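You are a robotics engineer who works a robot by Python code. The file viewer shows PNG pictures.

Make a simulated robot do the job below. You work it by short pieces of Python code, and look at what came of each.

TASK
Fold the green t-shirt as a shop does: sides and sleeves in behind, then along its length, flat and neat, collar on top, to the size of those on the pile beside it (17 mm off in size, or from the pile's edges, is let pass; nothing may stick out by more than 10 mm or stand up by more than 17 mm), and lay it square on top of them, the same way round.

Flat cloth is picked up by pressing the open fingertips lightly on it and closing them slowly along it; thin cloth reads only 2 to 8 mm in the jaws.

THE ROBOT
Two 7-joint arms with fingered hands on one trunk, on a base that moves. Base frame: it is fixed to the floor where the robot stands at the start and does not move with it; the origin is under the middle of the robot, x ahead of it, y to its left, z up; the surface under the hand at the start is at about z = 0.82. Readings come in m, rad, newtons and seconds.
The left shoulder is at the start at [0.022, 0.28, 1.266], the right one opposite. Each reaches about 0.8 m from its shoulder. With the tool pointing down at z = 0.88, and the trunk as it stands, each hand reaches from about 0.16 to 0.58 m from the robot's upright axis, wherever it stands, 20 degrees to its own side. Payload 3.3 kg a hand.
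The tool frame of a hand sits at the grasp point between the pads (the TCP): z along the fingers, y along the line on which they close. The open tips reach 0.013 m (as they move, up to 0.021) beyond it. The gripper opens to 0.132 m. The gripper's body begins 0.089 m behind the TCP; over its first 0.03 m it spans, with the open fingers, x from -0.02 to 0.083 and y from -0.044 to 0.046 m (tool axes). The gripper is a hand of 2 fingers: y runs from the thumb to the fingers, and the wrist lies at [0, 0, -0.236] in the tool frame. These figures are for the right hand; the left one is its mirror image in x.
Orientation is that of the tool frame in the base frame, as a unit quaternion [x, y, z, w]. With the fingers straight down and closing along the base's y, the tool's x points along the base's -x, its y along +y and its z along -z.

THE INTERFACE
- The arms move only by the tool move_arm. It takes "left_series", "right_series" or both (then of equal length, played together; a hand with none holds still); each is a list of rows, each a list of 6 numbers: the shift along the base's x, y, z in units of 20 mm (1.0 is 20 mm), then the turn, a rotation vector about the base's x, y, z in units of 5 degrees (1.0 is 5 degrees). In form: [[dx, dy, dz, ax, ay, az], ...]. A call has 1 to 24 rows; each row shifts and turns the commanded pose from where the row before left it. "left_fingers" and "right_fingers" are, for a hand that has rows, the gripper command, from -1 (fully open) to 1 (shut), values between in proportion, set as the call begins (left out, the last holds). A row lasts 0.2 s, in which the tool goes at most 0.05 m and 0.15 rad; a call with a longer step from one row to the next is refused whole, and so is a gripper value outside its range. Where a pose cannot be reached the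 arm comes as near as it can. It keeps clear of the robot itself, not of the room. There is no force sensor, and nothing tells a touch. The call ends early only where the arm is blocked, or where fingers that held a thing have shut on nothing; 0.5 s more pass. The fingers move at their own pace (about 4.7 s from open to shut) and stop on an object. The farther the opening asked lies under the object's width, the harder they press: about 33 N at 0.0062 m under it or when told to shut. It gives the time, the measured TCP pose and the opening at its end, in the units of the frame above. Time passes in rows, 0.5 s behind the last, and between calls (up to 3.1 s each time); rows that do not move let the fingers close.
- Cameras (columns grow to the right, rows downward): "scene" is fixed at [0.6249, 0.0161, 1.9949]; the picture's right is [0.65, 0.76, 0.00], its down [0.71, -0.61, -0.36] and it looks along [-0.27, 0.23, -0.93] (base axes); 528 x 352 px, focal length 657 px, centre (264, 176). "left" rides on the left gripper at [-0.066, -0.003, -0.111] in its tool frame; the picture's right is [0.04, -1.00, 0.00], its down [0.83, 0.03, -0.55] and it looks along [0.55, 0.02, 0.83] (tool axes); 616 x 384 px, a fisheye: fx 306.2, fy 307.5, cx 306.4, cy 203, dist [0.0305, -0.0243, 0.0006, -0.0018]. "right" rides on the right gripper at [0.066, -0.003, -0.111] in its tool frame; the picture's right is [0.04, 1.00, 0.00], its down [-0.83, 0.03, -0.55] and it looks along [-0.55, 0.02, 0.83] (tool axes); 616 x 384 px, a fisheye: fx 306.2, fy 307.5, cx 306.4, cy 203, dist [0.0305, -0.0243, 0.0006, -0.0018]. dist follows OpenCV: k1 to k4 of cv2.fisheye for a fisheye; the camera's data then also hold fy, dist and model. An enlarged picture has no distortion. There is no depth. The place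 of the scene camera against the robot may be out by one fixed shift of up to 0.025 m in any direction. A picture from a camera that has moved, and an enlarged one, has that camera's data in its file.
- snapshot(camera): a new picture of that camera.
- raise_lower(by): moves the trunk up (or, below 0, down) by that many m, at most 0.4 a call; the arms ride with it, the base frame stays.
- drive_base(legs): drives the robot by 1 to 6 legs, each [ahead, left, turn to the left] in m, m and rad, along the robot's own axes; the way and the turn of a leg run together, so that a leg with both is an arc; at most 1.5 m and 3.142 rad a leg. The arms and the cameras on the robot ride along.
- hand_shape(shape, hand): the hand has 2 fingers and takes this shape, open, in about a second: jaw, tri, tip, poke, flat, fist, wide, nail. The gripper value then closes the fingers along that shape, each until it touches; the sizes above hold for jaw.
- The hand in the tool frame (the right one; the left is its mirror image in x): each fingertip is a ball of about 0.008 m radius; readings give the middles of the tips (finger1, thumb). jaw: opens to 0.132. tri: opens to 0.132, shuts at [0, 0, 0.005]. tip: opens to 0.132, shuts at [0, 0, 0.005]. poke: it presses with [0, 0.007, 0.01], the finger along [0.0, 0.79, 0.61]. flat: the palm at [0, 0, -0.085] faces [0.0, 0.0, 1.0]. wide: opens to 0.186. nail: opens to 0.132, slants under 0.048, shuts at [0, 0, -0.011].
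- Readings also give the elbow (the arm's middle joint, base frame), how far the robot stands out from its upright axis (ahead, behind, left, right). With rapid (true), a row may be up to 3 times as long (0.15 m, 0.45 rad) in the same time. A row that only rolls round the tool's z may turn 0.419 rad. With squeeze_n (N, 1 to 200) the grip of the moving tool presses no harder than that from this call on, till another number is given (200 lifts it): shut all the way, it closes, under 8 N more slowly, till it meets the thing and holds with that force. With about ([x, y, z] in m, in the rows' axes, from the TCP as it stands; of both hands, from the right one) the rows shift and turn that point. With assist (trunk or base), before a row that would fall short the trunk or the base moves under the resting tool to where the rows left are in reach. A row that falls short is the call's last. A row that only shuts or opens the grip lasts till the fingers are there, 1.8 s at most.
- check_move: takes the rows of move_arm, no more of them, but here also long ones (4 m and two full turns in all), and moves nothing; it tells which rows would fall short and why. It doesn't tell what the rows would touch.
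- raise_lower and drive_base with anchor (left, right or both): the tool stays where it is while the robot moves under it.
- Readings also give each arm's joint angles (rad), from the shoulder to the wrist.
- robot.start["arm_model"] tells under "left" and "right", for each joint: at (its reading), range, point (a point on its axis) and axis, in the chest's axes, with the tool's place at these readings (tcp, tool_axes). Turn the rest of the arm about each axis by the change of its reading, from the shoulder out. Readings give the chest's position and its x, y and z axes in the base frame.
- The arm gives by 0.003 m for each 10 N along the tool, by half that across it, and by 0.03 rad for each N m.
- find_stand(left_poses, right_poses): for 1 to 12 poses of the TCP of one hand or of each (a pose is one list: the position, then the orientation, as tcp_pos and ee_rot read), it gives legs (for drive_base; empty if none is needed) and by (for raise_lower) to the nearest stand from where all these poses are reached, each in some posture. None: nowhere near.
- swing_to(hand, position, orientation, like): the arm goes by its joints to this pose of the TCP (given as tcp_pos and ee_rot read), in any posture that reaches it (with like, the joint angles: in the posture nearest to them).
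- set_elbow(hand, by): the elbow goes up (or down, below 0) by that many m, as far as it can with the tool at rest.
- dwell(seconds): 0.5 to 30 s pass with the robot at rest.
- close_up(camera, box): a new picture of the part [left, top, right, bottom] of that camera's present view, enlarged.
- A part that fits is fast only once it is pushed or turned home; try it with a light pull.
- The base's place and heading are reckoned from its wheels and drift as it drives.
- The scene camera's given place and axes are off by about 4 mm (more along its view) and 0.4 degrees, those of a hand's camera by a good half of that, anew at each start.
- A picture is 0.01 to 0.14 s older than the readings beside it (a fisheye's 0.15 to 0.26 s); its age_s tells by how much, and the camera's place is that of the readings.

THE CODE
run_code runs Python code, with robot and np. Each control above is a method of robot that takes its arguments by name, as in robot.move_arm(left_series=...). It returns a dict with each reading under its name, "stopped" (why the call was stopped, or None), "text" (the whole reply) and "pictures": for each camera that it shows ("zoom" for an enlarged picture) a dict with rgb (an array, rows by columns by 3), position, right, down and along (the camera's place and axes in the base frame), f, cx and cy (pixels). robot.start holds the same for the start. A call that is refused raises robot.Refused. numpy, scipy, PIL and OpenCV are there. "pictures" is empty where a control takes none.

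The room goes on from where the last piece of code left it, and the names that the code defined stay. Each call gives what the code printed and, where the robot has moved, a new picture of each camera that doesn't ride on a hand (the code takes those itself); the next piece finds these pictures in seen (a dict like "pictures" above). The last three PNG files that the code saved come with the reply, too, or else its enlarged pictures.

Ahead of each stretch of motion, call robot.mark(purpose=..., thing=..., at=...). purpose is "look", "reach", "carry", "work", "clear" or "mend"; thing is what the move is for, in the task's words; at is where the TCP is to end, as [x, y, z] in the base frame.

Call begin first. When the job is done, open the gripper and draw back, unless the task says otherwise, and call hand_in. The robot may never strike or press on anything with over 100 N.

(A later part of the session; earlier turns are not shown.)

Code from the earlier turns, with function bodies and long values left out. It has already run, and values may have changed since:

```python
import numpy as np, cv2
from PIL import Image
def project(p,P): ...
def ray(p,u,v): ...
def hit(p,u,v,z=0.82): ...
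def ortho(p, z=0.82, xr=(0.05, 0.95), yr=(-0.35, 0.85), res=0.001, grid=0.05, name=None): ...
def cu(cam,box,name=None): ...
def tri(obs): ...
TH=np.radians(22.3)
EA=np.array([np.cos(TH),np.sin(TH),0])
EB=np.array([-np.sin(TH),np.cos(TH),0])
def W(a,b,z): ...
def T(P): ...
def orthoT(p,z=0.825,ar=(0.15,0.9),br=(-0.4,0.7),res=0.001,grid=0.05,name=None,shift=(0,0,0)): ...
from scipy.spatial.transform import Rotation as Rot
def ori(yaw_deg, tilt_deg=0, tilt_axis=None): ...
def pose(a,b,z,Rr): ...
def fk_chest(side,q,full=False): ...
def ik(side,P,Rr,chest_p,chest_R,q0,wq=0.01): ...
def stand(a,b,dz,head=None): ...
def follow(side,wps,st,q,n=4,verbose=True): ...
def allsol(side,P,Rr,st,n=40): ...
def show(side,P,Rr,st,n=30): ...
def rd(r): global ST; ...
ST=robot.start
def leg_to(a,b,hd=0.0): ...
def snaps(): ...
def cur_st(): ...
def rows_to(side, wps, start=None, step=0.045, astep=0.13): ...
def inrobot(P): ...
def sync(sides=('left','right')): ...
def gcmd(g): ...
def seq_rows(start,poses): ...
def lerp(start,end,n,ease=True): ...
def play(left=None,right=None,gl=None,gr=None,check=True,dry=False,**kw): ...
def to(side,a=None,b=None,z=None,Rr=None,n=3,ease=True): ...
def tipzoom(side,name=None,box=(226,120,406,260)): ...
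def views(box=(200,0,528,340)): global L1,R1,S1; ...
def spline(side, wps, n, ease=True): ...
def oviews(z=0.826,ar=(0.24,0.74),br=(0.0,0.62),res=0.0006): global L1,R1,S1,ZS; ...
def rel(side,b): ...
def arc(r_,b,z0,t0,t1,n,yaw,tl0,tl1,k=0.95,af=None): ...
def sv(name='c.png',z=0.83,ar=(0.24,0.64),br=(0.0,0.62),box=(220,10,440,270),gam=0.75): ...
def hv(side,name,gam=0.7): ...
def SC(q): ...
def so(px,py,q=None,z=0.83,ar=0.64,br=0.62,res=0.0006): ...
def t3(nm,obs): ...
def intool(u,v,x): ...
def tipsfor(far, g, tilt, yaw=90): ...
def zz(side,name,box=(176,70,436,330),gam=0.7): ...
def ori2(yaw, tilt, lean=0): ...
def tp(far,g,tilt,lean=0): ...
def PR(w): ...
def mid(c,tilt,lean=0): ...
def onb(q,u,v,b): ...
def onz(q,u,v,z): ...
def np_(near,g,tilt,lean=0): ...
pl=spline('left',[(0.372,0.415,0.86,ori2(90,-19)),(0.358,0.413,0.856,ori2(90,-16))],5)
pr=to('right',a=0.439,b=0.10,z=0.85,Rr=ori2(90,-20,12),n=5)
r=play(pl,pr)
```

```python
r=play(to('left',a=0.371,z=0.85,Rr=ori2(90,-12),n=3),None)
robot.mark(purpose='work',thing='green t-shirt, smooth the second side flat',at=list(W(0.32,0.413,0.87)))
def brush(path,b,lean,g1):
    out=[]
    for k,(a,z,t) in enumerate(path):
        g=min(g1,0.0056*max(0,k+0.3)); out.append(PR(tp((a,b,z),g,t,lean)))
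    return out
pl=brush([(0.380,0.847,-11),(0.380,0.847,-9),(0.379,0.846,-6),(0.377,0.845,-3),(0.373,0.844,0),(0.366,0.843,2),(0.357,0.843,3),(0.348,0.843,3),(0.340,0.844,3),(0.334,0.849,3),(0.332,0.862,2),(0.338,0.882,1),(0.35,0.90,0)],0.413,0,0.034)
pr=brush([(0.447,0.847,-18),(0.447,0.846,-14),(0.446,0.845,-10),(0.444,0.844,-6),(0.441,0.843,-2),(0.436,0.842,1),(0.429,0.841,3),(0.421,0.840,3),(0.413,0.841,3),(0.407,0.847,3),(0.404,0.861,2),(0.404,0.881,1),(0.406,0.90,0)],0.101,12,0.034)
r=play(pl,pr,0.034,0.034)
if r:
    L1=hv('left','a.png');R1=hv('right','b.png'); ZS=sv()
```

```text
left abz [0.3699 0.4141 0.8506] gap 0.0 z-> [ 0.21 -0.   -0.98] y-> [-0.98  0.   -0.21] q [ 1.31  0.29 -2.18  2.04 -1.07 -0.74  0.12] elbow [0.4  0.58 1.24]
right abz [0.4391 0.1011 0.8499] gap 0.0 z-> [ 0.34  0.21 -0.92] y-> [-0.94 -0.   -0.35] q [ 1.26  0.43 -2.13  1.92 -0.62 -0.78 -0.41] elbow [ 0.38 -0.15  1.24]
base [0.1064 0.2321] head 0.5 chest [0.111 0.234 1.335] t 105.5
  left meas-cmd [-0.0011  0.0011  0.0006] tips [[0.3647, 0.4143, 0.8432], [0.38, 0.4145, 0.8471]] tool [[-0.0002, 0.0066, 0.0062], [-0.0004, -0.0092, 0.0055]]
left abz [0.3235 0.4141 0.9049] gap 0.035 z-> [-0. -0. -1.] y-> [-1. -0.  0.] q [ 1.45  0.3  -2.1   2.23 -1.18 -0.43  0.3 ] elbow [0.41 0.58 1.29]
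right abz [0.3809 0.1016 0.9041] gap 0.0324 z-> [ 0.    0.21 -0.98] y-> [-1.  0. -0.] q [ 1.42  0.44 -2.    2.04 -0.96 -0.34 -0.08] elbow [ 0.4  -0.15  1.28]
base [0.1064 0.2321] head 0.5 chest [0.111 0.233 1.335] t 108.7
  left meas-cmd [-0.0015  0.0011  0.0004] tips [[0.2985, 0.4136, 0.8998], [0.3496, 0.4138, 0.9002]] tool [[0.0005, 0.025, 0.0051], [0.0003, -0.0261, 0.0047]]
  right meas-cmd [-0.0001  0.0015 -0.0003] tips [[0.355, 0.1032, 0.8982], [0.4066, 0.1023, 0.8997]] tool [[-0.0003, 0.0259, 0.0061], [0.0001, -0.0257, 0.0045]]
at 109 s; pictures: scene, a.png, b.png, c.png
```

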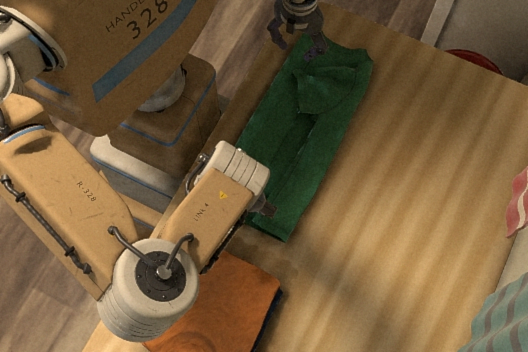

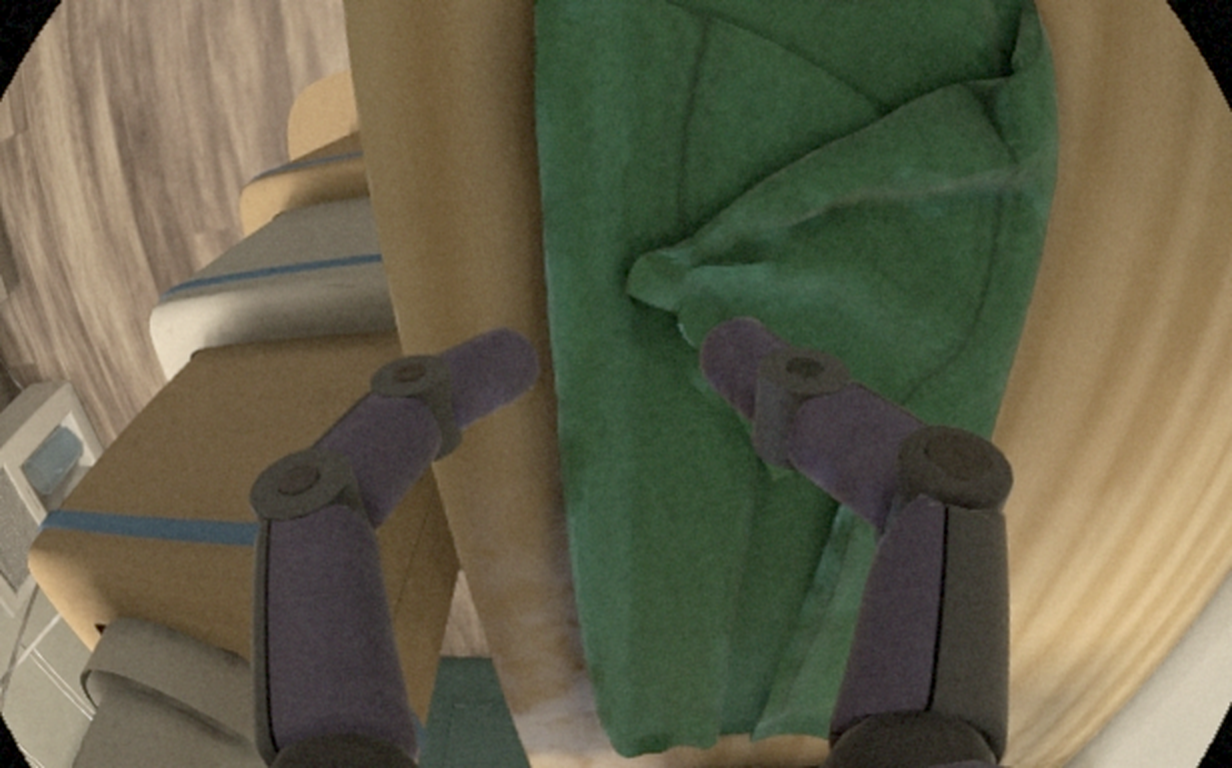

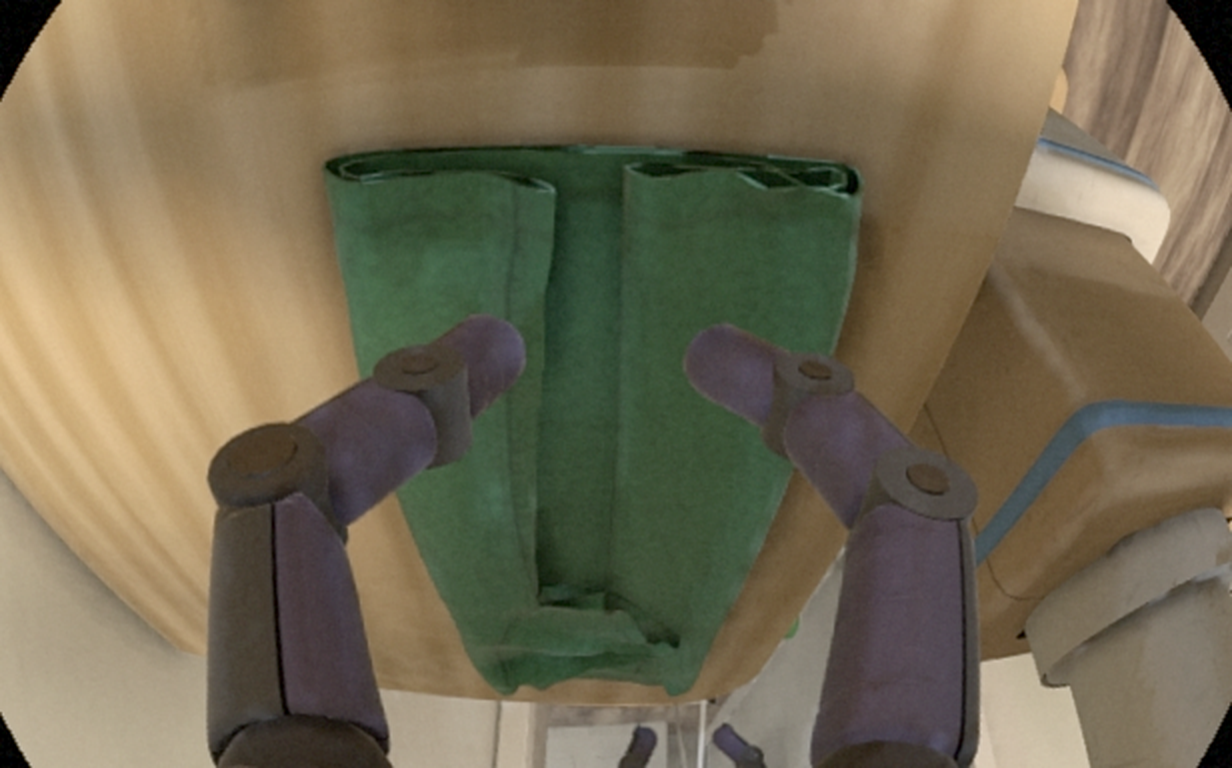

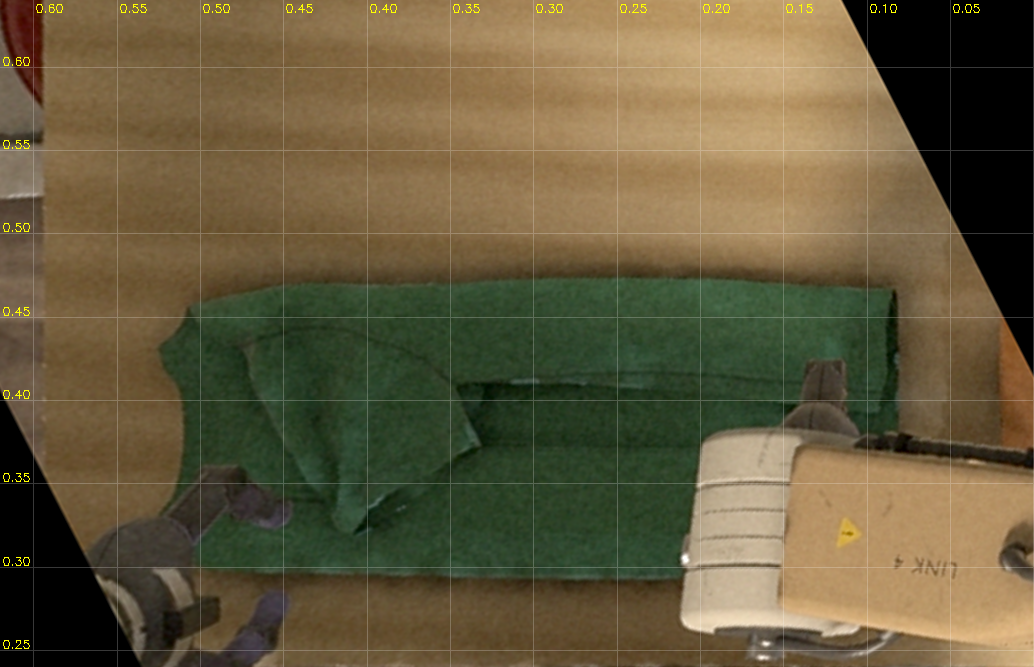

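```python
def ori3(tilt=0,lean=0):
    # closing along b (yaw 0); tilt>0: fingers toward the robot; lean>0: fingers toward +b
    return Rot.from_rotvec(EA*np.radians(lean))*Rot.from_rotvec(EB*np.radians(tilt))*ori(0)
for A0,dz in((0.08,0.0),(0.08,-0.04),(0.106,0.0),(0.106,0.07)):
    st=stand(A0,0.0,dz); print('== base a',A0,'dz',dz)
    for side,a,tl in(('left',0.447,0),('right',0.322,0)):
        q=np.array(ST[side+'_joint angles'])
        wps=[(W(a,0,0.90),ori3(tl)),(W(a,-0.08,0.835),ori3(tl)),(W(a,0,1.12),ori3(tl)),(W(a,0.08,0.85),ori3(tl,-20))]
        follow(side,wps,st,q,n=3)
```

```text
== base a 0.08 dz 0.0
   left [ 0.447 -0.     0.9  ] [ 1.73 -0.29 -2.14  1.28 -1.01  0.31 -1.52] err 0.0000 0.000 elbow [0.37 0.17 1.29]
   left [ 0.447 -0.08   0.835] [ 1.13 -0.38 -1.36  0.71 -1.35 -0.53 -2.18] err 0.0144 0.111 elbow [0.34 0.14 1.16]
   left [ 0.447 -0.     1.12 ] [ 2.26 -0.24 -1.96  1.29 -1.21  0.8  -1.6 ] err 0.0000 0.000 elbow [0.32 0.18 1.43]
   left [0.447 0.08  0.85 ] [ 1.49  0.34 -2.03  1.65 -0.75 -0.01 -1.86] err 0.0000 0.000 elbow [0.38 0.35 1.23]
   right [ 0.322 -0.     0.9  ] [ 1.6  -0.26 -1.86  1.75 -1.27 -0.02  2.  ] err 0.0000 0.000 elbow [ 0.38 -0.18  1.27]
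   right [ 0.322 -0.08   0.835] [ 1.49 -0.04 -2.07  1.91 -1.12 -0.23  1.92] err 0.0000 0.000 elbow [ 0.39 -0.24  1.23]
   right [ 0.322 -0.     1.12 ] [ 2.34 -0.14 -1.67  1.84 -1.11  0.67  2.1 ] err 0.0000 0.000 elbow [ 0.31 -0.21  1.46]
   right [0.322 0.08  0.85 ] [ 1.28 -0.38 -1.75  1.3  -1.45 -0.2   1.7 ] err 0.0387 0.332 elbow [ 0.35 -0.15  1.19]
== base a 0.08 dz -0.04
   left [ 0.447 -0.     0.9  ] [ 1.84 -0.27 -2.1   1.35 -1.02  0.38 -1.49] err 0.0000 0.000 elbow [0.37 0.18 1.29]
   left [ 0.447 -0.08   0.835] [ 1.33 -0.38 -1.59  0.85 -1.37 -0.21 -1.94] err 0.0132 0.100 elbow [0.35 0.14 1.17]
   left [ 0.447 -0.     1.12 ] [ 2.38 -0.27 -2.03  1.22 -1.18  0.96 -1.64] err 0.0000 0.000 elbow [0.3  0.17 1.42]
   left [0.447 0.08  0.85 ] [ 1.61  0.35 -2.03  1.74 -0.78  0.03 -1.77] err 0.0000 0.000 elbow [0.38 0.35 1.23]
   right [ 0.322 -0.     0.9  ] [ 1.73 -0.25 -1.81  1.82 -1.26  0.09  2.06] err 0.0000 0.000 elbow [ 0.38 -0.19  1.26]
   right [ 0.322 -0.08   0.835] [ 1.64 -0.05 -2.04  2.01 -1.11 -0.13  2.02] err 0.0000 0.000 elbow [ 0.39 -0.24  1.23]
   right [ 0.322 -0.     1.12 ] [ 2.46 -0.12 -1.67  1.77 -1.11  0.81  2.05] err 0.0000 0.000 elbow [ 0.28 -0.22  1.45]
   right [0.322 0.08  0.85 ] [ 1.44 -0.38 -1.74  1.4  -1.45 -0.05  1.79] err 0.0395 0.328 elbow [ 0.36 -0.15  1.19]
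== base a 0.106 dz 0.0
   left [ 0.447 -0.     0.9  ] [ 1.72 -0.26 -2.08  1.41 -1.04  0.23 -1.44] err 0.0000 0.000 elbow [0.4  0.18 1.3 ]
   left [ 0.447 -0.08   0.835] [ 1.15 -0.38 -1.46  0.82 -1.38 -0.46 -2.03] err 0.0115 0.089 elbow [0.37 0.14 1.16]
   left [ 0.447 -0.     1.12 ] [ 2.27 -0.19 -1.88  1.44 -1.2   0.74 -1.48] err 0.0000 0.000 elbow [0.35 0.19 1.44]
   left [0.447 0.08  0.85 ] [ 1.49  0.36 -2.04  1.77 -0.75 -0.09 -1.8 ] err 0.0000 0.000 elbow [0.41 0.36 1.23]
   right [ 0.322 -0.     0.9  ] [ 1.6  -0.29 -1.86  1.83 -1.28 -0.05  2.11] err 0.0000 0.000 elbow [ 0.4  -0.17  1.27]
   right [ 0.322 -0.08   0.835] [ 1.48 -0.08 -2.08  1.99 -1.14 -0.27  2.03] err 0.0000 0.000 elbow [ 0.41 -0.23  1.23]
   right [ 0.322 -0.     1.12 ] [ 2.35 -0.14 -1.61  1.92 -1.1   0.66  2.21] err 0.0000 0.000 elbow [ 0.33 -0.21  1.47]
   right [0.322 0.08  0.85 ] [ 1.27 -0.38 -1.76  1.37 -1.45 -0.19  1.77] err 0.0392 0.339 elbow [ 0.38 -0.15  1.19]
== base a 0.106 dz 0.07
   left [ 0.447 -0.     0.9  ] [ 1.52 -0.3  -2.17  1.24 -1.    0.14 -1.55] err 0.0000 0.000 elbow [0.4  0.17 1.31]
   left [ 0.447 -0.08   0.835] [ 0.65 -0.38 -0.81  0.74 -0.88 -1.25 -2.98] err 0.0112 0.082 elbow [0.3  0.15 1.14]
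   left [ 0.447 -0.     1.12 ] [ 2.06 -0.19 -1.85  1.49 -1.23  0.51 -1.45] err 0.0000 0.000 elbow [0.38 0.2  1.46]
   left [0.447 0.08  0.85 ] [ 1.29  0.32 -2.04  1.56 -0.68 -0.13 -1.98] err 0.0000 0.000 elbow [0.4  0.35 1.25]
   right [ 0.322 -0.     0.9  ] [ 1.34 -0.28 -1.93  1.65 -1.3  -0.24  1.93] err 0.0000 0.000 elbow [ 0.39 -0.18  1.26]
   right [ 0.322 -0.08   0.835] [ 1.22 -0.04 -2.09  1.75 -1.14 -0.43  1.78] err 0.0000 0.000 elbow [ 0.4  -0.25  1.22]
   right [ 0.322 -0.     1.12 ] [ 2.14 -0.21 -1.67  1.97 -1.14  0.43  2.25] err 0.0000 0.000 elbow [ 0.36 -0.2   1.49]
   right [0.322 0.08  0.85 ] [ 0.92 -0.38 -1.65  1.08 -1.45 -0.61  1.45] err 0.0352 0.333 elbow [ 0.33 -0.15  1.18]
at 109 s; pictures: none, as the robot has not moved
```

```python
def segd(p1,p2,q1,q2):
    s=np.linspace(0,1,7); A=p1+(p2-p1)*s[:,None]; B=q1+(q2-q1)*s[:,None]
    return np.linalg.norm(A[:,None]-B[None],axis=2).min()
def pair(st,PL,RL,PR_,RR,qL,qR):
    qL,eL,rL=ik('left',PL,RL,st[0],st[1],qL,wq=0.003); qR,eR,rR=ik('right',PR_,RR,st[0],st[1],qR,wq=0.003)
    tL,_,pL,_=fk_chest('left',qL,True); tR,_,pR,_=fk_chest('right',qR,True)
    sL=[(pL[3],pL[4]),(pL[4],pL[5]),(pL[5],pL[6])]; sR=[(pR[3],pR[4]),(pR[4],pR[5]),(pR[5],pR[6])]
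    d=min(segd(*u,*v) for u in sL for v in sR)
    ch=min(p[0] if abs(p[1])<0.26 else 1 for p in(pL[4],pL[5],pR[4],pR[5]))
    ok=eL<0.0015 and eR<0.0015 and rL<0.015 and rR<0.015
    return ok,d,ch,qL,qR
def oriF(yaw,tilt=0,lean=0): return Rot.from_rotvec(EA*np.radians(lean))*Rot.from_rotvec(EB*np.radians(tilt))*ori(yaw)
qn=np.array([1.6,0.1,-2.1,1.6,-1.1,0.1,0.0])
for psi in(0,25,40,55):
  for dz in(-0.06,):
    st=stand(0.08,0.0,dz,TH+np.radians(psi))
    for tn,tf in((-10,5),(-20,0),(-20,-10)):
        line=''
        for db in np.arange(-0.08,0.46,0.04):
            qL=qn.copy();qR=qn.copy();qL[6]=1.2;qR[6]=1.0
            ok,d,ch,qL,qR=pair(st,W(0.322,db,0.835),oriF(180,tn),W(0.447,db,0.835),oriF(180,tf),qL,np.r_[qn[:6],-1.5])
            line+=' %.2f:%s'%(db,('%2d/%2d'%(d*100,ch*100) if ok else '--'))
        print(psi,dz,tn,tf,line)
```

```text
0 -0.06 -10 5  -0.08:-- -0.04:-- 0.00:14/19 0.04:-- 0.08:-- 0.12:-- 0.16:-- 0.20:-- 0.24:-- 0.28:-- 0.32:-- 0.36:-- 0.40:-- 0.44:--
0 -0.06 -20 0  -0.08:-- -0.04:-- 0.00:-- 0.04:-- 0.08:-- 0.12:-- 0.16:-- 0.20:-- 0.24:-- 0.28:-- 0.32:-- 0.36:-- 0.40:-- 0.44:--
0 -0.06 -20 -10  -0.08:-- -0.04:-- 0.00:-- 0.04:10/14 0.08:-- 0.12:-- 0.16:-- 0.20:-- 0.24:-- 0.28:-- 0.32:-- 0.36:-- 0.40:-- 0.44:--
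25 -0.06 -10 5  -0.08:-- -0.04:-- 0.00:-- 0.04:-- 0.08:17/20 0.12:16/22 0.16:15/24 0.20:-- 0.24:-- 0.28:-- 0.32:-- 0.36:-- 0.40:-- 0.44:--
25 -0.06 -20 0  -0.08:-- -0.04:-- 0.00:-- 0.04:-- 0.08:18/17 0.12:18/19 0.16:17/20 0.20:-- 0.24:-- 0.28:-- 0.32:-- 0.36:-- 0.40:-- 0.44:--
25 -0.06 -20 -10  -0.08:-- -0.04:-- 0.00:-- 0.04:-- 0.08:14/17 0.12:14/19 0.16:13/20 0.20:-- 0.24:-- 0.28:-- 0.32:-- 0.36:-- 0.40:-- 0.44:--
40 -0.06 -10 5  -0.08:-- -0.04:-- 0.00:-- 0.04:-- 0.08:-- 0.12:17/22 0.16:17/25 0.20:17/27 0.24:16/30 0.28:-- 0.32:-- 0.36:-- 0.40:-- 0.44:--
40 -0.06 -20 0  -0.08:-- -0.04:-- 0.00:-- 0.04:-- 0.08:-- 0.12:18/19 0.16:18/21 0.20:18/24 0.24:18/27 0.28:-- 0.32:-- 0.36:-- 0.40:-- 0.44:--
40 -0.06 -20 -10  -0.08:-- -0.04:-- 0.00:-- 0.04:-- 0.08:-- 0.12:14/19 0.16:14/21 0.20:14/24 0.24:14/27 0.28:-- 0.32:-- 0.36:-- 0.40:-- 0.44:--
55 -0.06 -10 5  -0.08:-- -0.04:-- 0.00:-- 0.04:-- 0.08:-- 0.12:-- 0.16:-- 0.20:17/27 0.24:17/30 0.28:17/33 0.32:17/36 0.36:-- 0.40:-- 0.44:--
55 -0.06 -20 0  -0.08:-- -0.04:-- 0.00:-- 0.04:-- 0.08:-- 0.12:18/18 0.16:18/21 0.20:18/24 0.24:18/28 0.28:18/31 0.32:18/34 0.36:17/37 0.40:-- 0.44:--
55 -0.06 -20 -10  -0.08:-- -0.04:-- 0.00:-- 0.04:-- 0.08:-- 0.12:15/18 0.16:15/21 0.20:15/24 0.24:15/28 0.28:15/31 0.32:15/34 0.36:-- 0.40:-- 0.44:--
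at 109 s; pictures: none, as the robot has not moved
```

```python
for psi in(-50,-58):
  for dz in(-0.06,):
    st=stand(0.07,0.0,dz,TH+np.radians(psi))
    for z,ln,tn,tf in((0.835,0,-15,-5),(0.95,0,-15,-5),(0.85,-20,-15,-5),(0.88,-30,-15,-5),(1.12,-30,-15,-5)):
        line=''
        for db in np.arange(0.10,0.56,0.04):
            ok,d,ch,qL,qR=pair(st,W(0.447,-db,z),oriF(0,tf,ln),W(0.322,-db,z),oriF(0,tn,ln),np.r_[qn[:6],-0.8],np.r_[qn[:6],0.5])
            line+=' %.2f:%s'%(db,('%2d/%2d'%(d*100,ch*100) if ok else '--'))
        print(psi,dz,z,ln,line)
st=stand(0.07,0.0,-0.06,TH+np.radians(-55))
for db,z,ln in((0.33,0.835,0),(0.2,0.85,-15),(0.46,1.12,-30),(0.23,0.88,-30)):
    ok,d,ch,qL,qR=pair(st,W(0.447,-db,z),oriF(0,-5,ln),W(0.322,-db,z),oriF(0,-15,ln),np.r_[qn[:6],-0.8],np.r_[qn[:6],0.5])
    print(db,z,ok,qL.round(2),qR.round(2),T(st[1]@fk_chest('left',qL,True)[2][3]+st[0]).round(2),T(st[1]@fk_chest('right',qR,True)[2][3]+st[0]).round(2))
```

```text
-50 -0.06 0.835 0  0.10:-- 0.14:15/22 0.18:15/25 0.22:15/28 0.26:15/31 0.30:15/34 0.34:-- 0.38:-- 0.42:-- 0.46:-- 0.50:-- 0.54:--
-50 -0.06 0.95 0  0.10:-- 0.14:15/21 0.18:15/23 0.22:15/26 0.26:15/29 0.30:14/32 0.34:12/35 0.38:-- 0.42:-- 0.46:-- 0.50:-- 0.54:--
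-50 -0.06 0.85 -20  0.10:-- 0.14:-- 0.18:-- 0.22:-- 0.26:15/25 0.30:15/27 0.34:15/30 0.38:15/33 0.42:14/36 0.46:-- 0.50:-- 0.54:--
-50 -0.06 0.88 -30  0.10:-- 0.14:-- 0.18:-- 0.22:-- 0.26:-- 0.30:-- 0.34:15/27 0.38:15/30 0.42:15/33 0.46:15/36 0.50:-- 0.54:--
-50 -0.06 1.12 -30  0.10:-- 0.14:-- 0.18:-- 0.22:-- 0.26:-- 0.30:15/20 0.34:15/23 0.38:15/26 0.42:15/29 0.46:13/32 0.50:-- 0.54:--
-58 -0.06 0.835 0  0.10:-- 0.14:-- 0.18:15/24 0.22:15/28 0.26:15/31 0.30:15/34 0.34:15/37 0.38:-- 0.42:-- 0.46:-- 0.50:-- 0.54:--
-58 -0.06 0.95 0  0.10:-- 0.14:-- 0.18:15/23 0.22:15/26 0.26:15/29 0.30:15/32 0.34:14/35 0.38:12/38 0.42:-- 0.46:-- 0.50:-- 0.54:--
-58 -0.06 0.85 -20  0.10:-- 0.14:-- 0.18:-- 0.22:-- 0.26:-- 0.30:15/28 0.34:15/31 0.38:15/34 0.42:15/37 0.46:15/40 0.50:-- 0.54:--
-58 -0.06 0.88 -30  0.10:-- 0.14:-- 0.18:-- 0.22:-- 0.26:-- 0.30:-- 0.34:15/28 0.38:15/30 0.42:15/34 0.46:15/37 0.50:15/40 0.54:--
-58 -0.06 1.12 -30  0.10:-- 0.14:-- 0.18:-- 0.22:-- 0.26:-- 0.30:-- 0.34:15/22 0.38:15/26 0.42:15/29 0.46:15/33 0.50:13/36 0.54:--
0.33 0.835 True [ 1.59 -0.16 -2.16  0.78 -1.18  0.35 -1.17] [ 1.53 -0.09 -1.86  1.29 -1.05 -0.07  0.43] [ 0.42 -0.13  1.2 ] [ 0.06 -0.39  1.19]
0.2 0.85 False [ 1.67  0.53 -2.    2.05 -1.09 -0.34 -0.71] [ 1.39 -0.38 -1.69  1.47 -1.45 -0.52  0.83] [ 0.56 -0.    1.22] [ 0.11 -0.31  1.16]
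0.46 1.12 True [ 2.1  -0.12 -2.04  0.78 -1.06  0.48 -1.08] [ 2.31 -0.18 -2.07  1.27 -1.18  0.3   0.41] [ 0.41 -0.1   1.34] [ 0.04 -0.31  1.39]
0.23 0.88 False [ 1.58  0.68 -1.86  2.18 -1.01 -0.6  -0.8 ] [ 1.58 -0.38 -1.8   1.6  -1.45 -0.49  0.93] [0.58 0.03 1.2 ] [ 0.11 -0.32  1.2 ]
at 109 s; pictures: none, as the robot has not moved
```

```python
def trans_leg(a,b):
    x,y,h=ST['robot x, y, heading']; D=W(a,b,0)[:2]-np.array([x,y]); c,s=np.cos(h),np.sin(h)
    return [float(c*D[0]+s*D[1]),float(-s*D[0]+c*D[1]),0.0]
robot.mark(purpose='reach',thing='green t-shirt, hem corners',at=list(W(0.447,0.11,0.84)))
h=ST['robot x, y, heading'][2]
r=rd(robot.drive_base(legs=[trans_leg(0.07,0.435),[0.0,0.0,float(TH+np.radians(-54)-h)]]))
sync()
L1=hv('left','a.png');R1=hv('right','b.png'); ZS=sv()
```

```text
left abz [0.344  0.3625 0.9047] gap 0.035 z-> [-0.  0. -1.] y-> [-0.58  0.82  0.  ] q [ 1.45  0.3  -2.1   2.23 -1.18 -0.43  0.3 ] elbow [0.53 0.39 1.29]
right abz [0.122  0.1339 0.9042] gap 0.0324 z-> [ 0.17  0.12 -0.98] y-> [-0.58  0.82 -0.  ] q [ 1.42  0.45 -2.    2.04 -0.96 -0.34 -0.08] elbow [-0.07 -0.02  1.28]
base [0.0711 0.4341] head -54.44 chest [0.073 0.43  1.335] t 112.7
at 113 s; pictures: scene, a.png, b.png, c.png
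```

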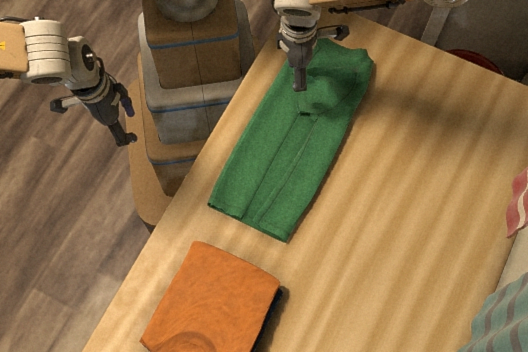

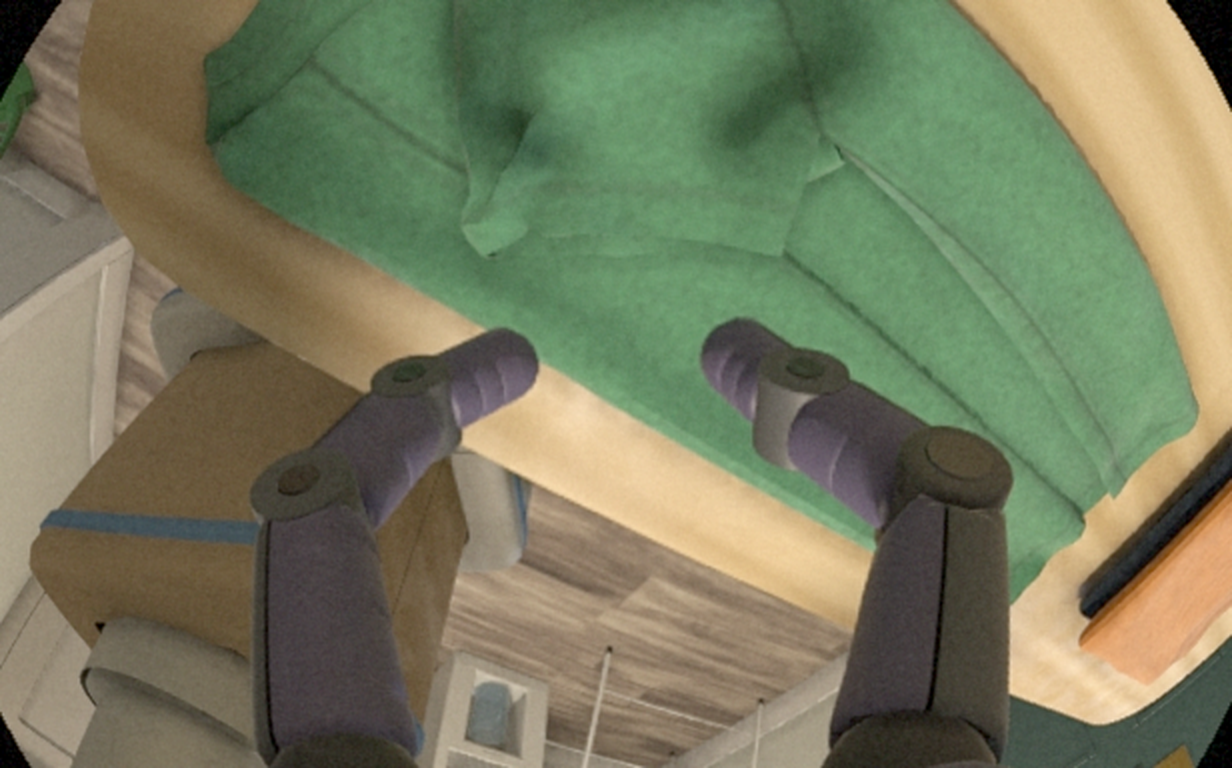

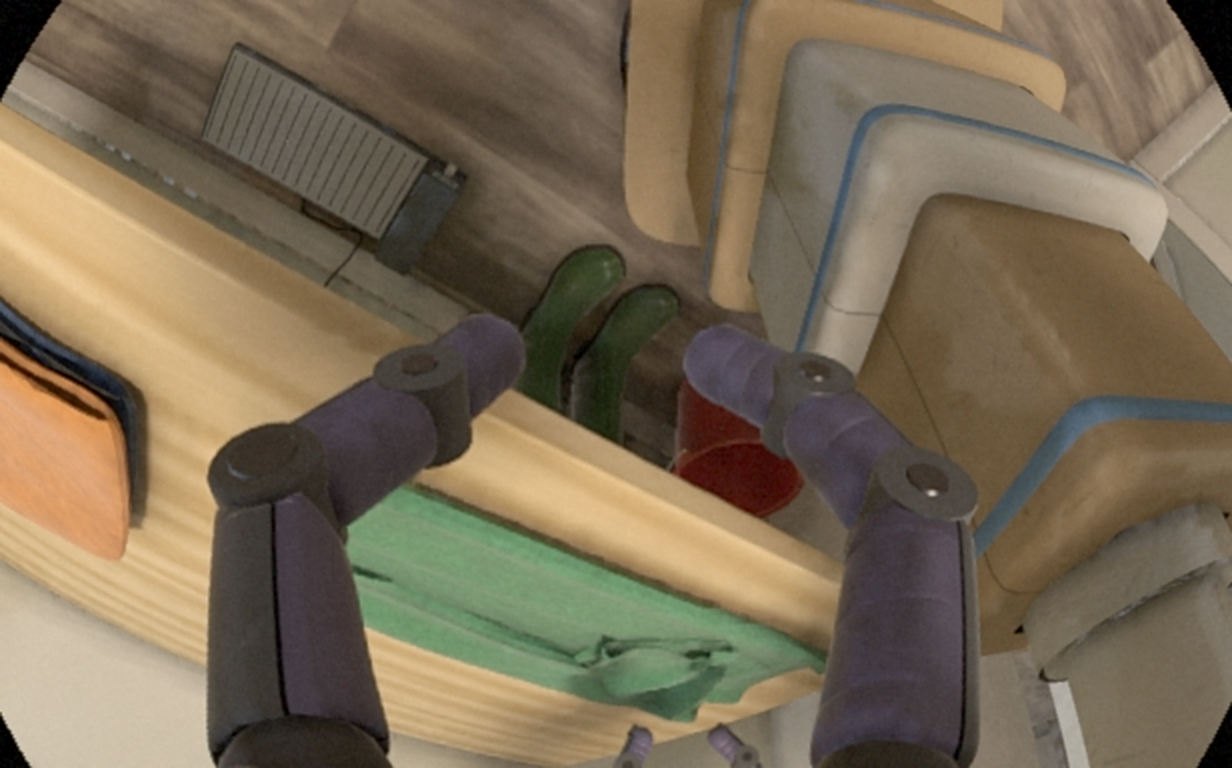

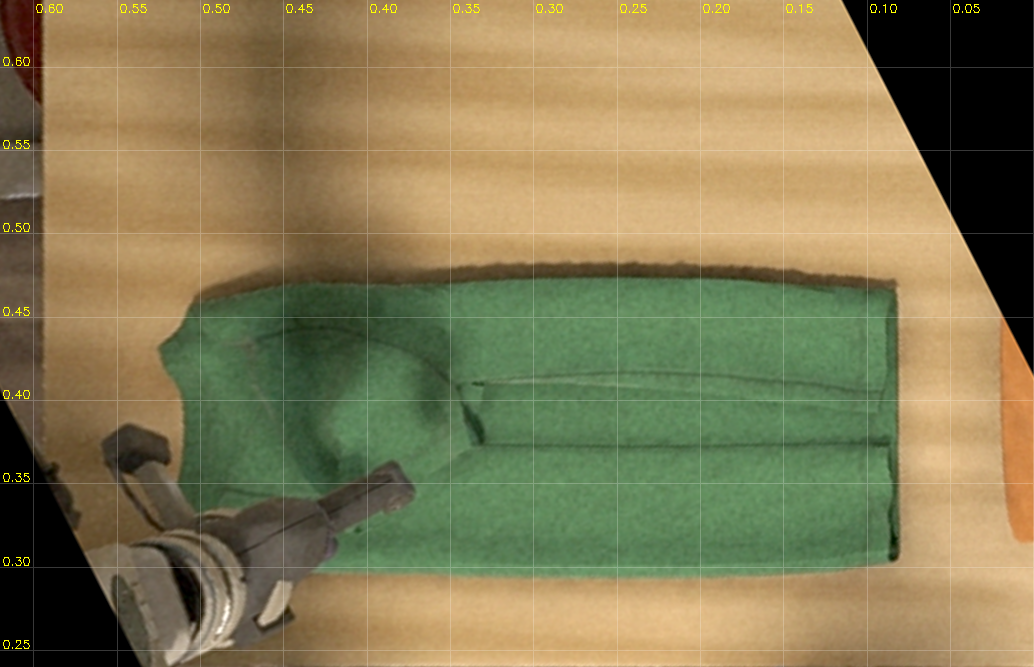

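```python
ZR=zz('right','a.png',(270,285,410,375),gam=0.9)
ZL=zz('left','b.png',(200,0,460,160),gam=0.9)
orthoT(L1,z=0.83,ar=(0.24,0.64),br=(0.0,0.62),res=0.0006,name='c.png');
for nm,u,v in(('bucket near',680,385),('bucket rim',800,480),('boot',660,288),('boot',600,245)):
    print(nm,[onz(R1,u/2,v/2,z) for z in(0.02,0.3)])
```

```text
bucket near [array([0.7091, 0.7642, 0.02  ]), array([0.5205, 0.5687, 0.3   ])]
bucket rim [array([0.7677, 1.26  , 0.02  ]), array([0.5624, 0.9226, 0.3   ])]
boot [array([0.5393, 0.5605, 0.02  ]), array([0.3994, 0.4233, 0.3   ])]
boot [array([0.5338, 0.4114, 0.02  ]), array([0.3955, 0.3169, 0.3   ])]
at 113 s; pictures: a.png, b.png, c.png
```

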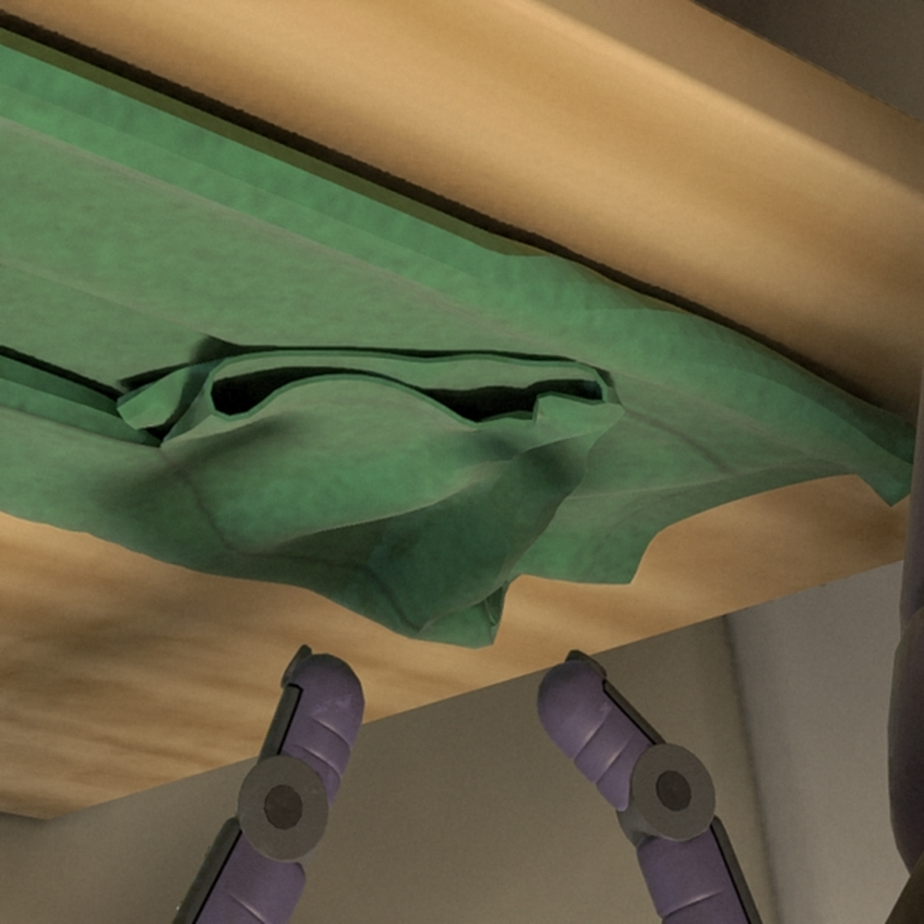

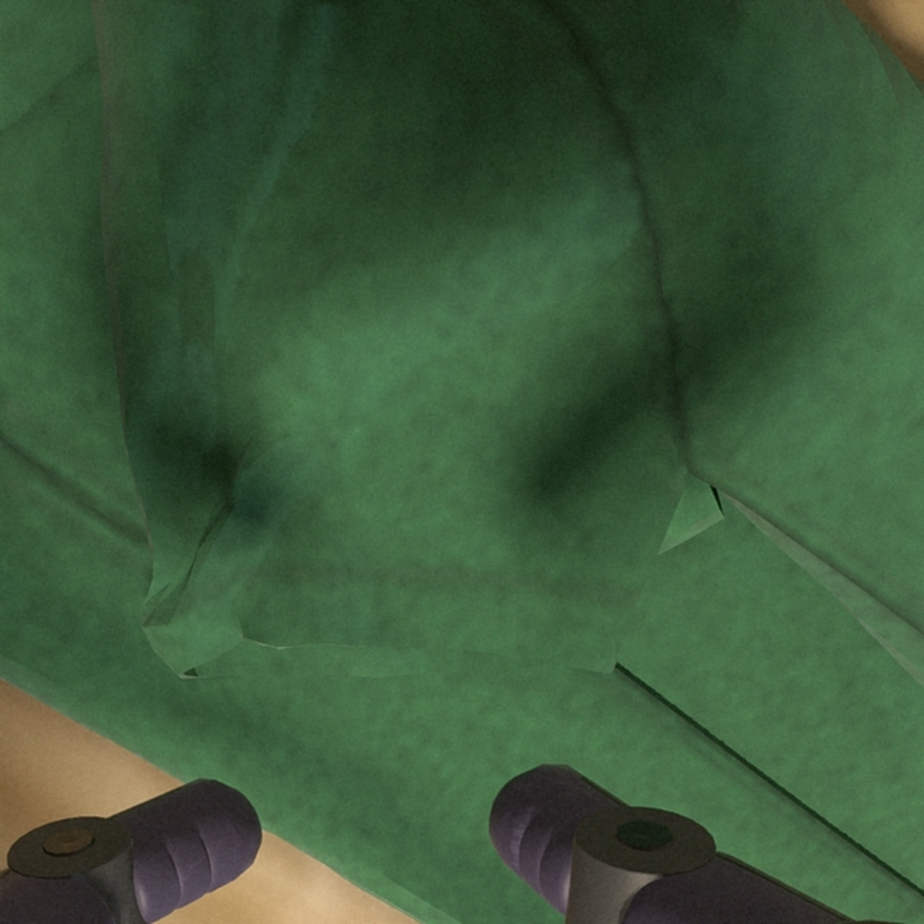

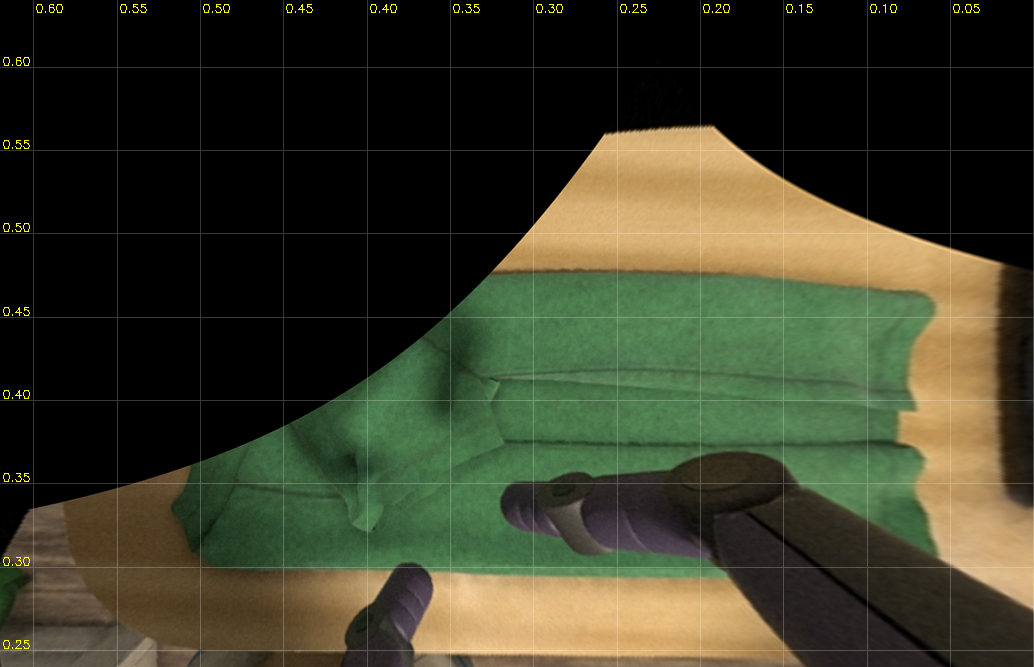

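```python
def ona(q,u,v,a):
    d=ray(q,u,v);o=np.array(q['position']); return T(o+d*(a-o@EA)/(d@EA)).round(4)
for nm,u,v in(('peak',492,645),('peak2',420,640),('tip',622,410),('cuff top',480,425),('low corner',215,415),('collar far tip',633,582),('collar near tip',893,503)):
    print(nm,[ona(ZR,u/1.5,v/1.5,a) for a in((0.42,0.435,0.45) if 'peak' in nm or 'far' in nm else (0.32,0.335,0.35,0.375))])
q=cu('scene',[290,35,380,125]); Image.fromarray((255*(q['rgb']/255.)**0.9).astype(np.uint8)).resize((1056,704),Image.LANCZOS).save('a.png'); Zq=q
```

```text
peak [array([0.42  , 0.4502, 0.8612]), array([0.435 , 0.4652, 0.8557]), array([0.45  , 0.4801, 0.8501])]
peak2 [array([0.42  , 0.4244, 0.8644]), array([0.435 , 0.4383, 0.859 ]), array([0.45  , 0.4523, 0.8536])]
tip [array([0.32  , 0.3978, 0.8423]), array([0.335 , 0.4155, 0.8336]), array([0.35  , 0.4331, 0.825 ]), array([0.375 , 0.4625, 0.8105])]
cuff top [array([0.32  , 0.3522, 0.8564]), array([0.335 , 0.3673, 0.8485]), array([0.35  , 0.3823, 0.8406]), array([0.375 , 0.4075, 0.8274])]
low corner [array([0.32  , 0.2826, 0.8709]), array([0.335 , 0.2939, 0.8638]), array([0.35  , 0.3051, 0.8567]), array([0.375 , 0.3238, 0.8449])]
collar far tip [array([0.42  , 0.5095, 0.8348]), array([0.435 , 0.5269, 0.8282]), array([0.45  , 0.5443, 0.8216])]
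collar near tip [array([0.32  , 0.4955, 0.8418]), array([0.335 , 0.5186, 0.8331]), array([0.35  , 0.5416, 0.8244]), array([0.375 , 0.5801, 0.8099])]
at 113 s; pictures: a.png
```

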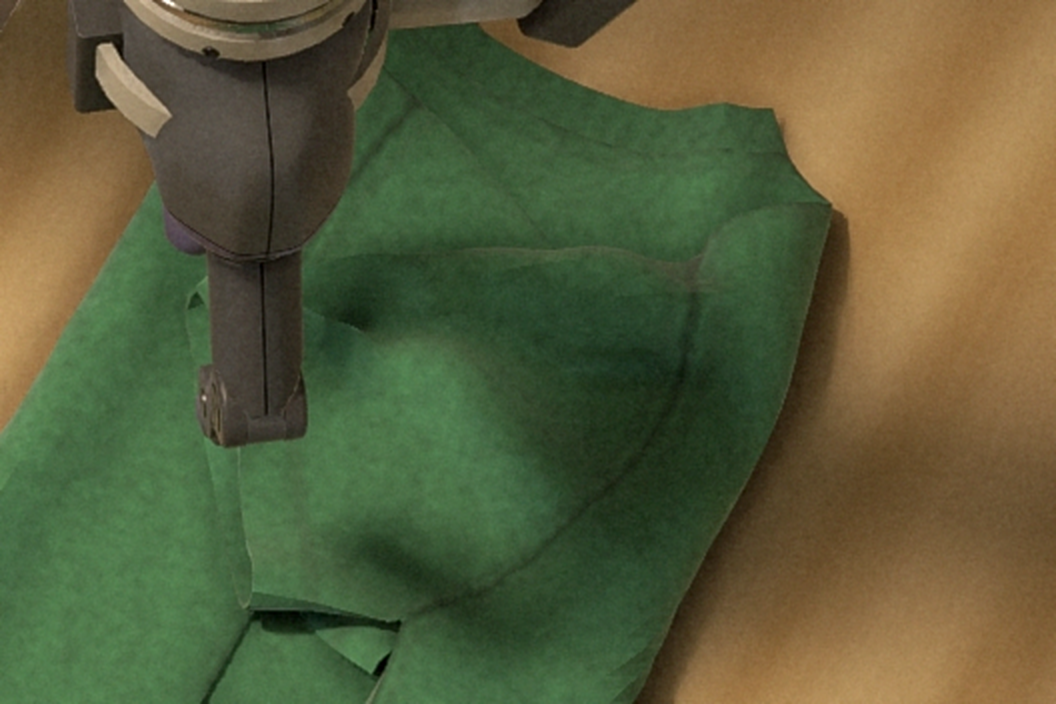

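```python
robot.mark(purpose='work',thing='green t-shirt, smooth the sleeve pleat',at=list(W(0.447,0.468,0.842)))
Rs=ori(70)
pl=spline('left',[(0.40,0.435,0.895,ori(60)),(0.423,0.455,0.872,Rs),(0.432,0.461,0.856,Rs),(0.443,0.468,0.846,Rs),(0.445,0.469,0.841,Rs)],14)
r=play(pl,None,gl=0.004)
if r:
    ZR=zz('right','a.png',(270,285,410,375),gam=0.9); L1=hv('left','b.png'); ZS=sv()
```

```text
left abz [0.4449 0.4696 0.8414] gap 0.0043 z-> [-0. -0. -1.] y-> [-0.94  0.34  0.  ] q [ 1.21  0.95 -2.15  2.16 -0.88 -0.64  0.07] elbow [0.59 0.57 1.25]
right abz [0.123  0.1346 0.9043] gap 0.0324 z-> [ 0.17  0.12 -0.98] y-> [-0.58  0.82  0.  ] q [ 1.42  0.44 -2.    2.04 -0.95 -0.34 -0.09] elbow [-0.07 -0.02  1.28]
base [0.0711 0.4341] head -54.44 chest [0.074 0.431 1.336] t 116.7
  left meas-cmd [-0.0001  0.0006  0.0004] tips [[0.4352, 0.4734, 0.8366], [0.4551, 0.4659, 0.8365]] tool [[-0.0002, 0.0104, 0.0048], [0.0, -0.0109, 0.0049]]
at 117 s; pictures: scene, a.png, b.png, c.png
```

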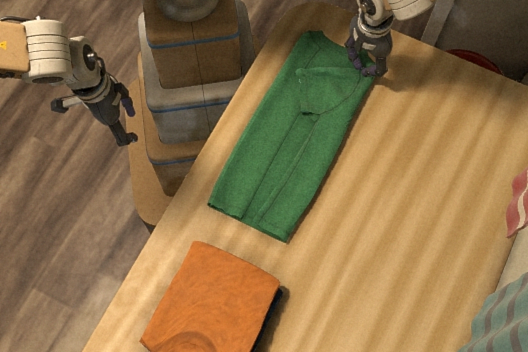

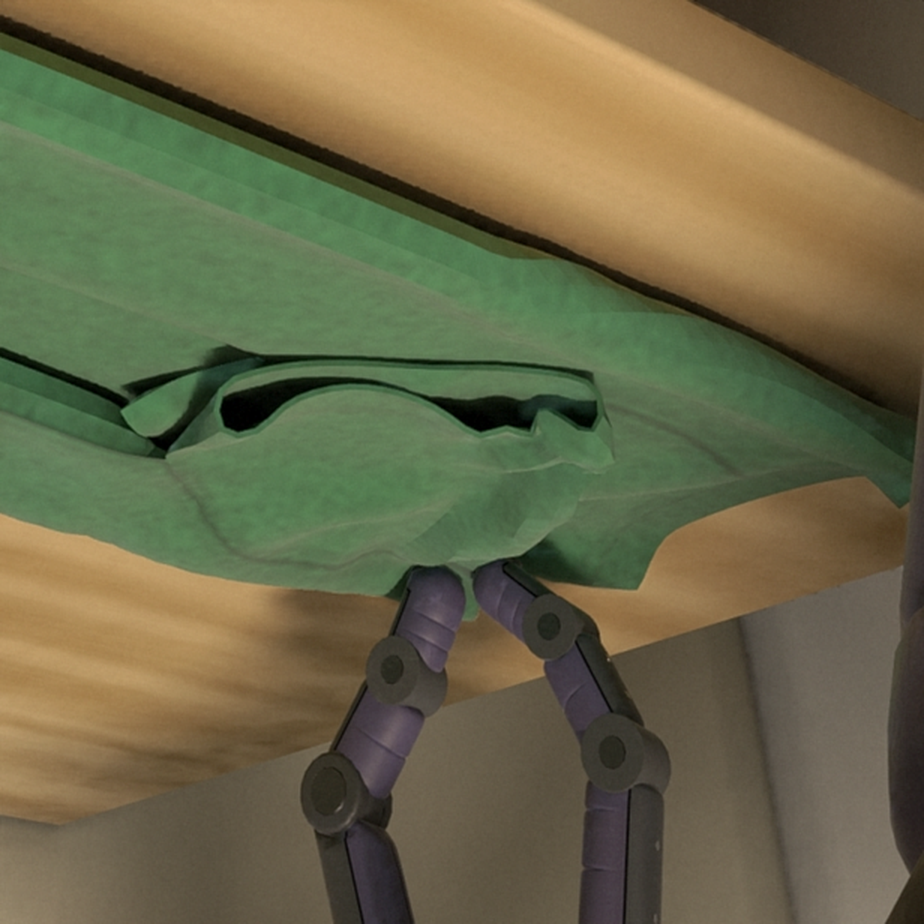

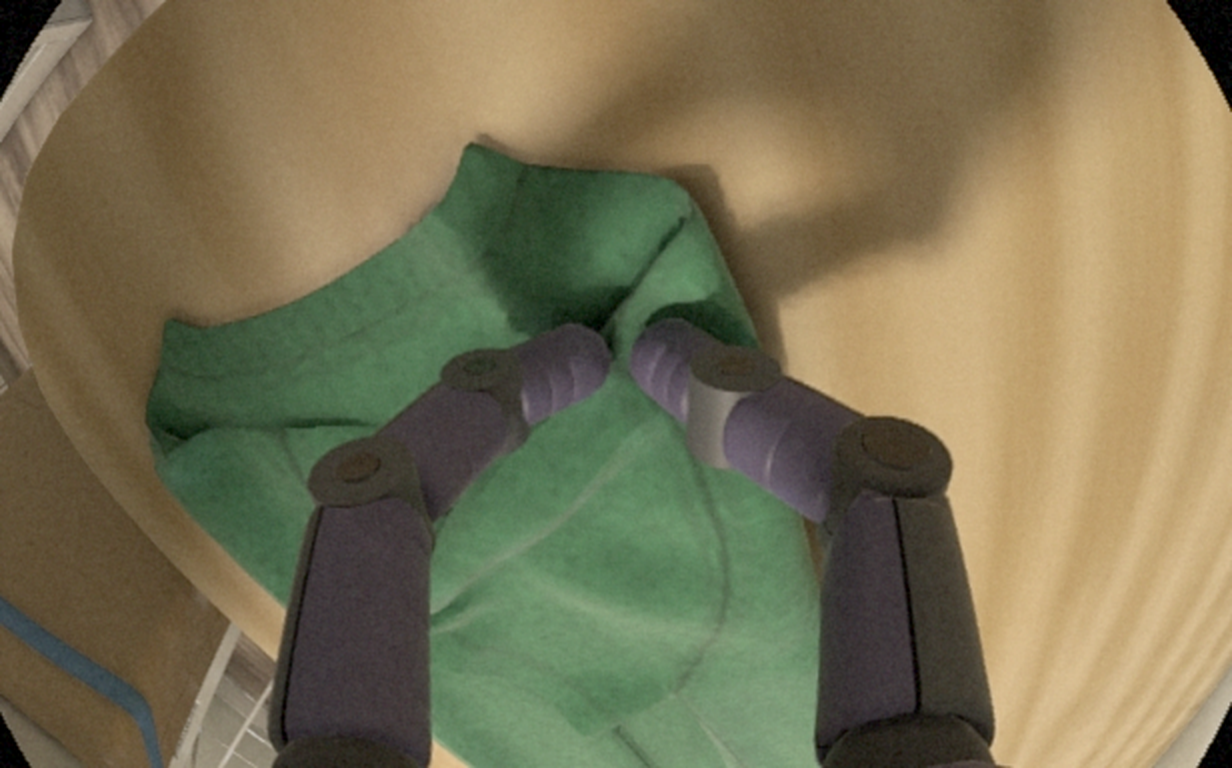

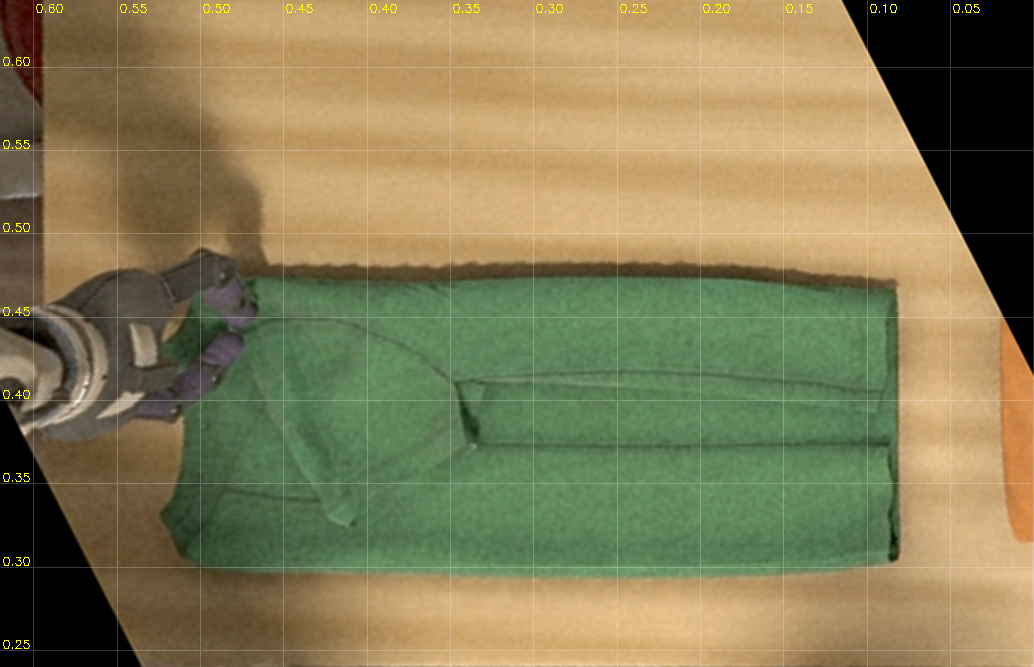

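```python
pts=[(0.446,0.469,0.8375),(0.446,0.469,0.8375),(0.444,0.467,0.85),(0.43,0.455,0.866),(0.408,0.442,0.872),(0.392,0.436,0.866),(0.388,0.438,0.853),(0.387,0.441,0.844),(0.387,0.442,0.84),(0.387,0.442,0.84),(0.387,0.442,0.852),(0.39,0.435,0.875),(0.395,0.42,0.90)]
r=play([(W(*p),Rs) for p in pts],None)
if r:
    ZR=zz('right','a.png',(270,285,410,375),gam=0.9); L1=hv('left','b.png'); ZS=sv()
```

```text
left abz [0.3946 0.4202 0.9003] gap 0.0043 z-> [-0. -0. -1.] y-> [-0.94  0.34  0.  ] q [ 1.37  0.65 -2.08  2.35 -1.21 -0.55  0.67] elbow [0.58 0.48 1.27]
right abz [0.1227 0.1345 0.9043] gap 0.0324 z-> [ 0.17  0.12 -0.98] y-> [-0.58  0.82 -0.  ] q [ 1.42  0.45 -2.    2.04 -0.96 -0.34 -0.08] elbow [-0.07 -0.02  1.28]
base [0.0711 0.4341] head -54.44 chest [0.074 0.431 1.335] t 119.9
  left meas-cmd [-0.0004  0.0002  0.0003] tips [[0.3848, 0.424, 0.8955], [0.4048, 0.4165, 0.8954]] tool [[-0.0002, 0.0104, 0.0048], [0.0, -0.0109, 0.0049]]
at 120 s; pictures: scene, a.png, b.png, c.png
```

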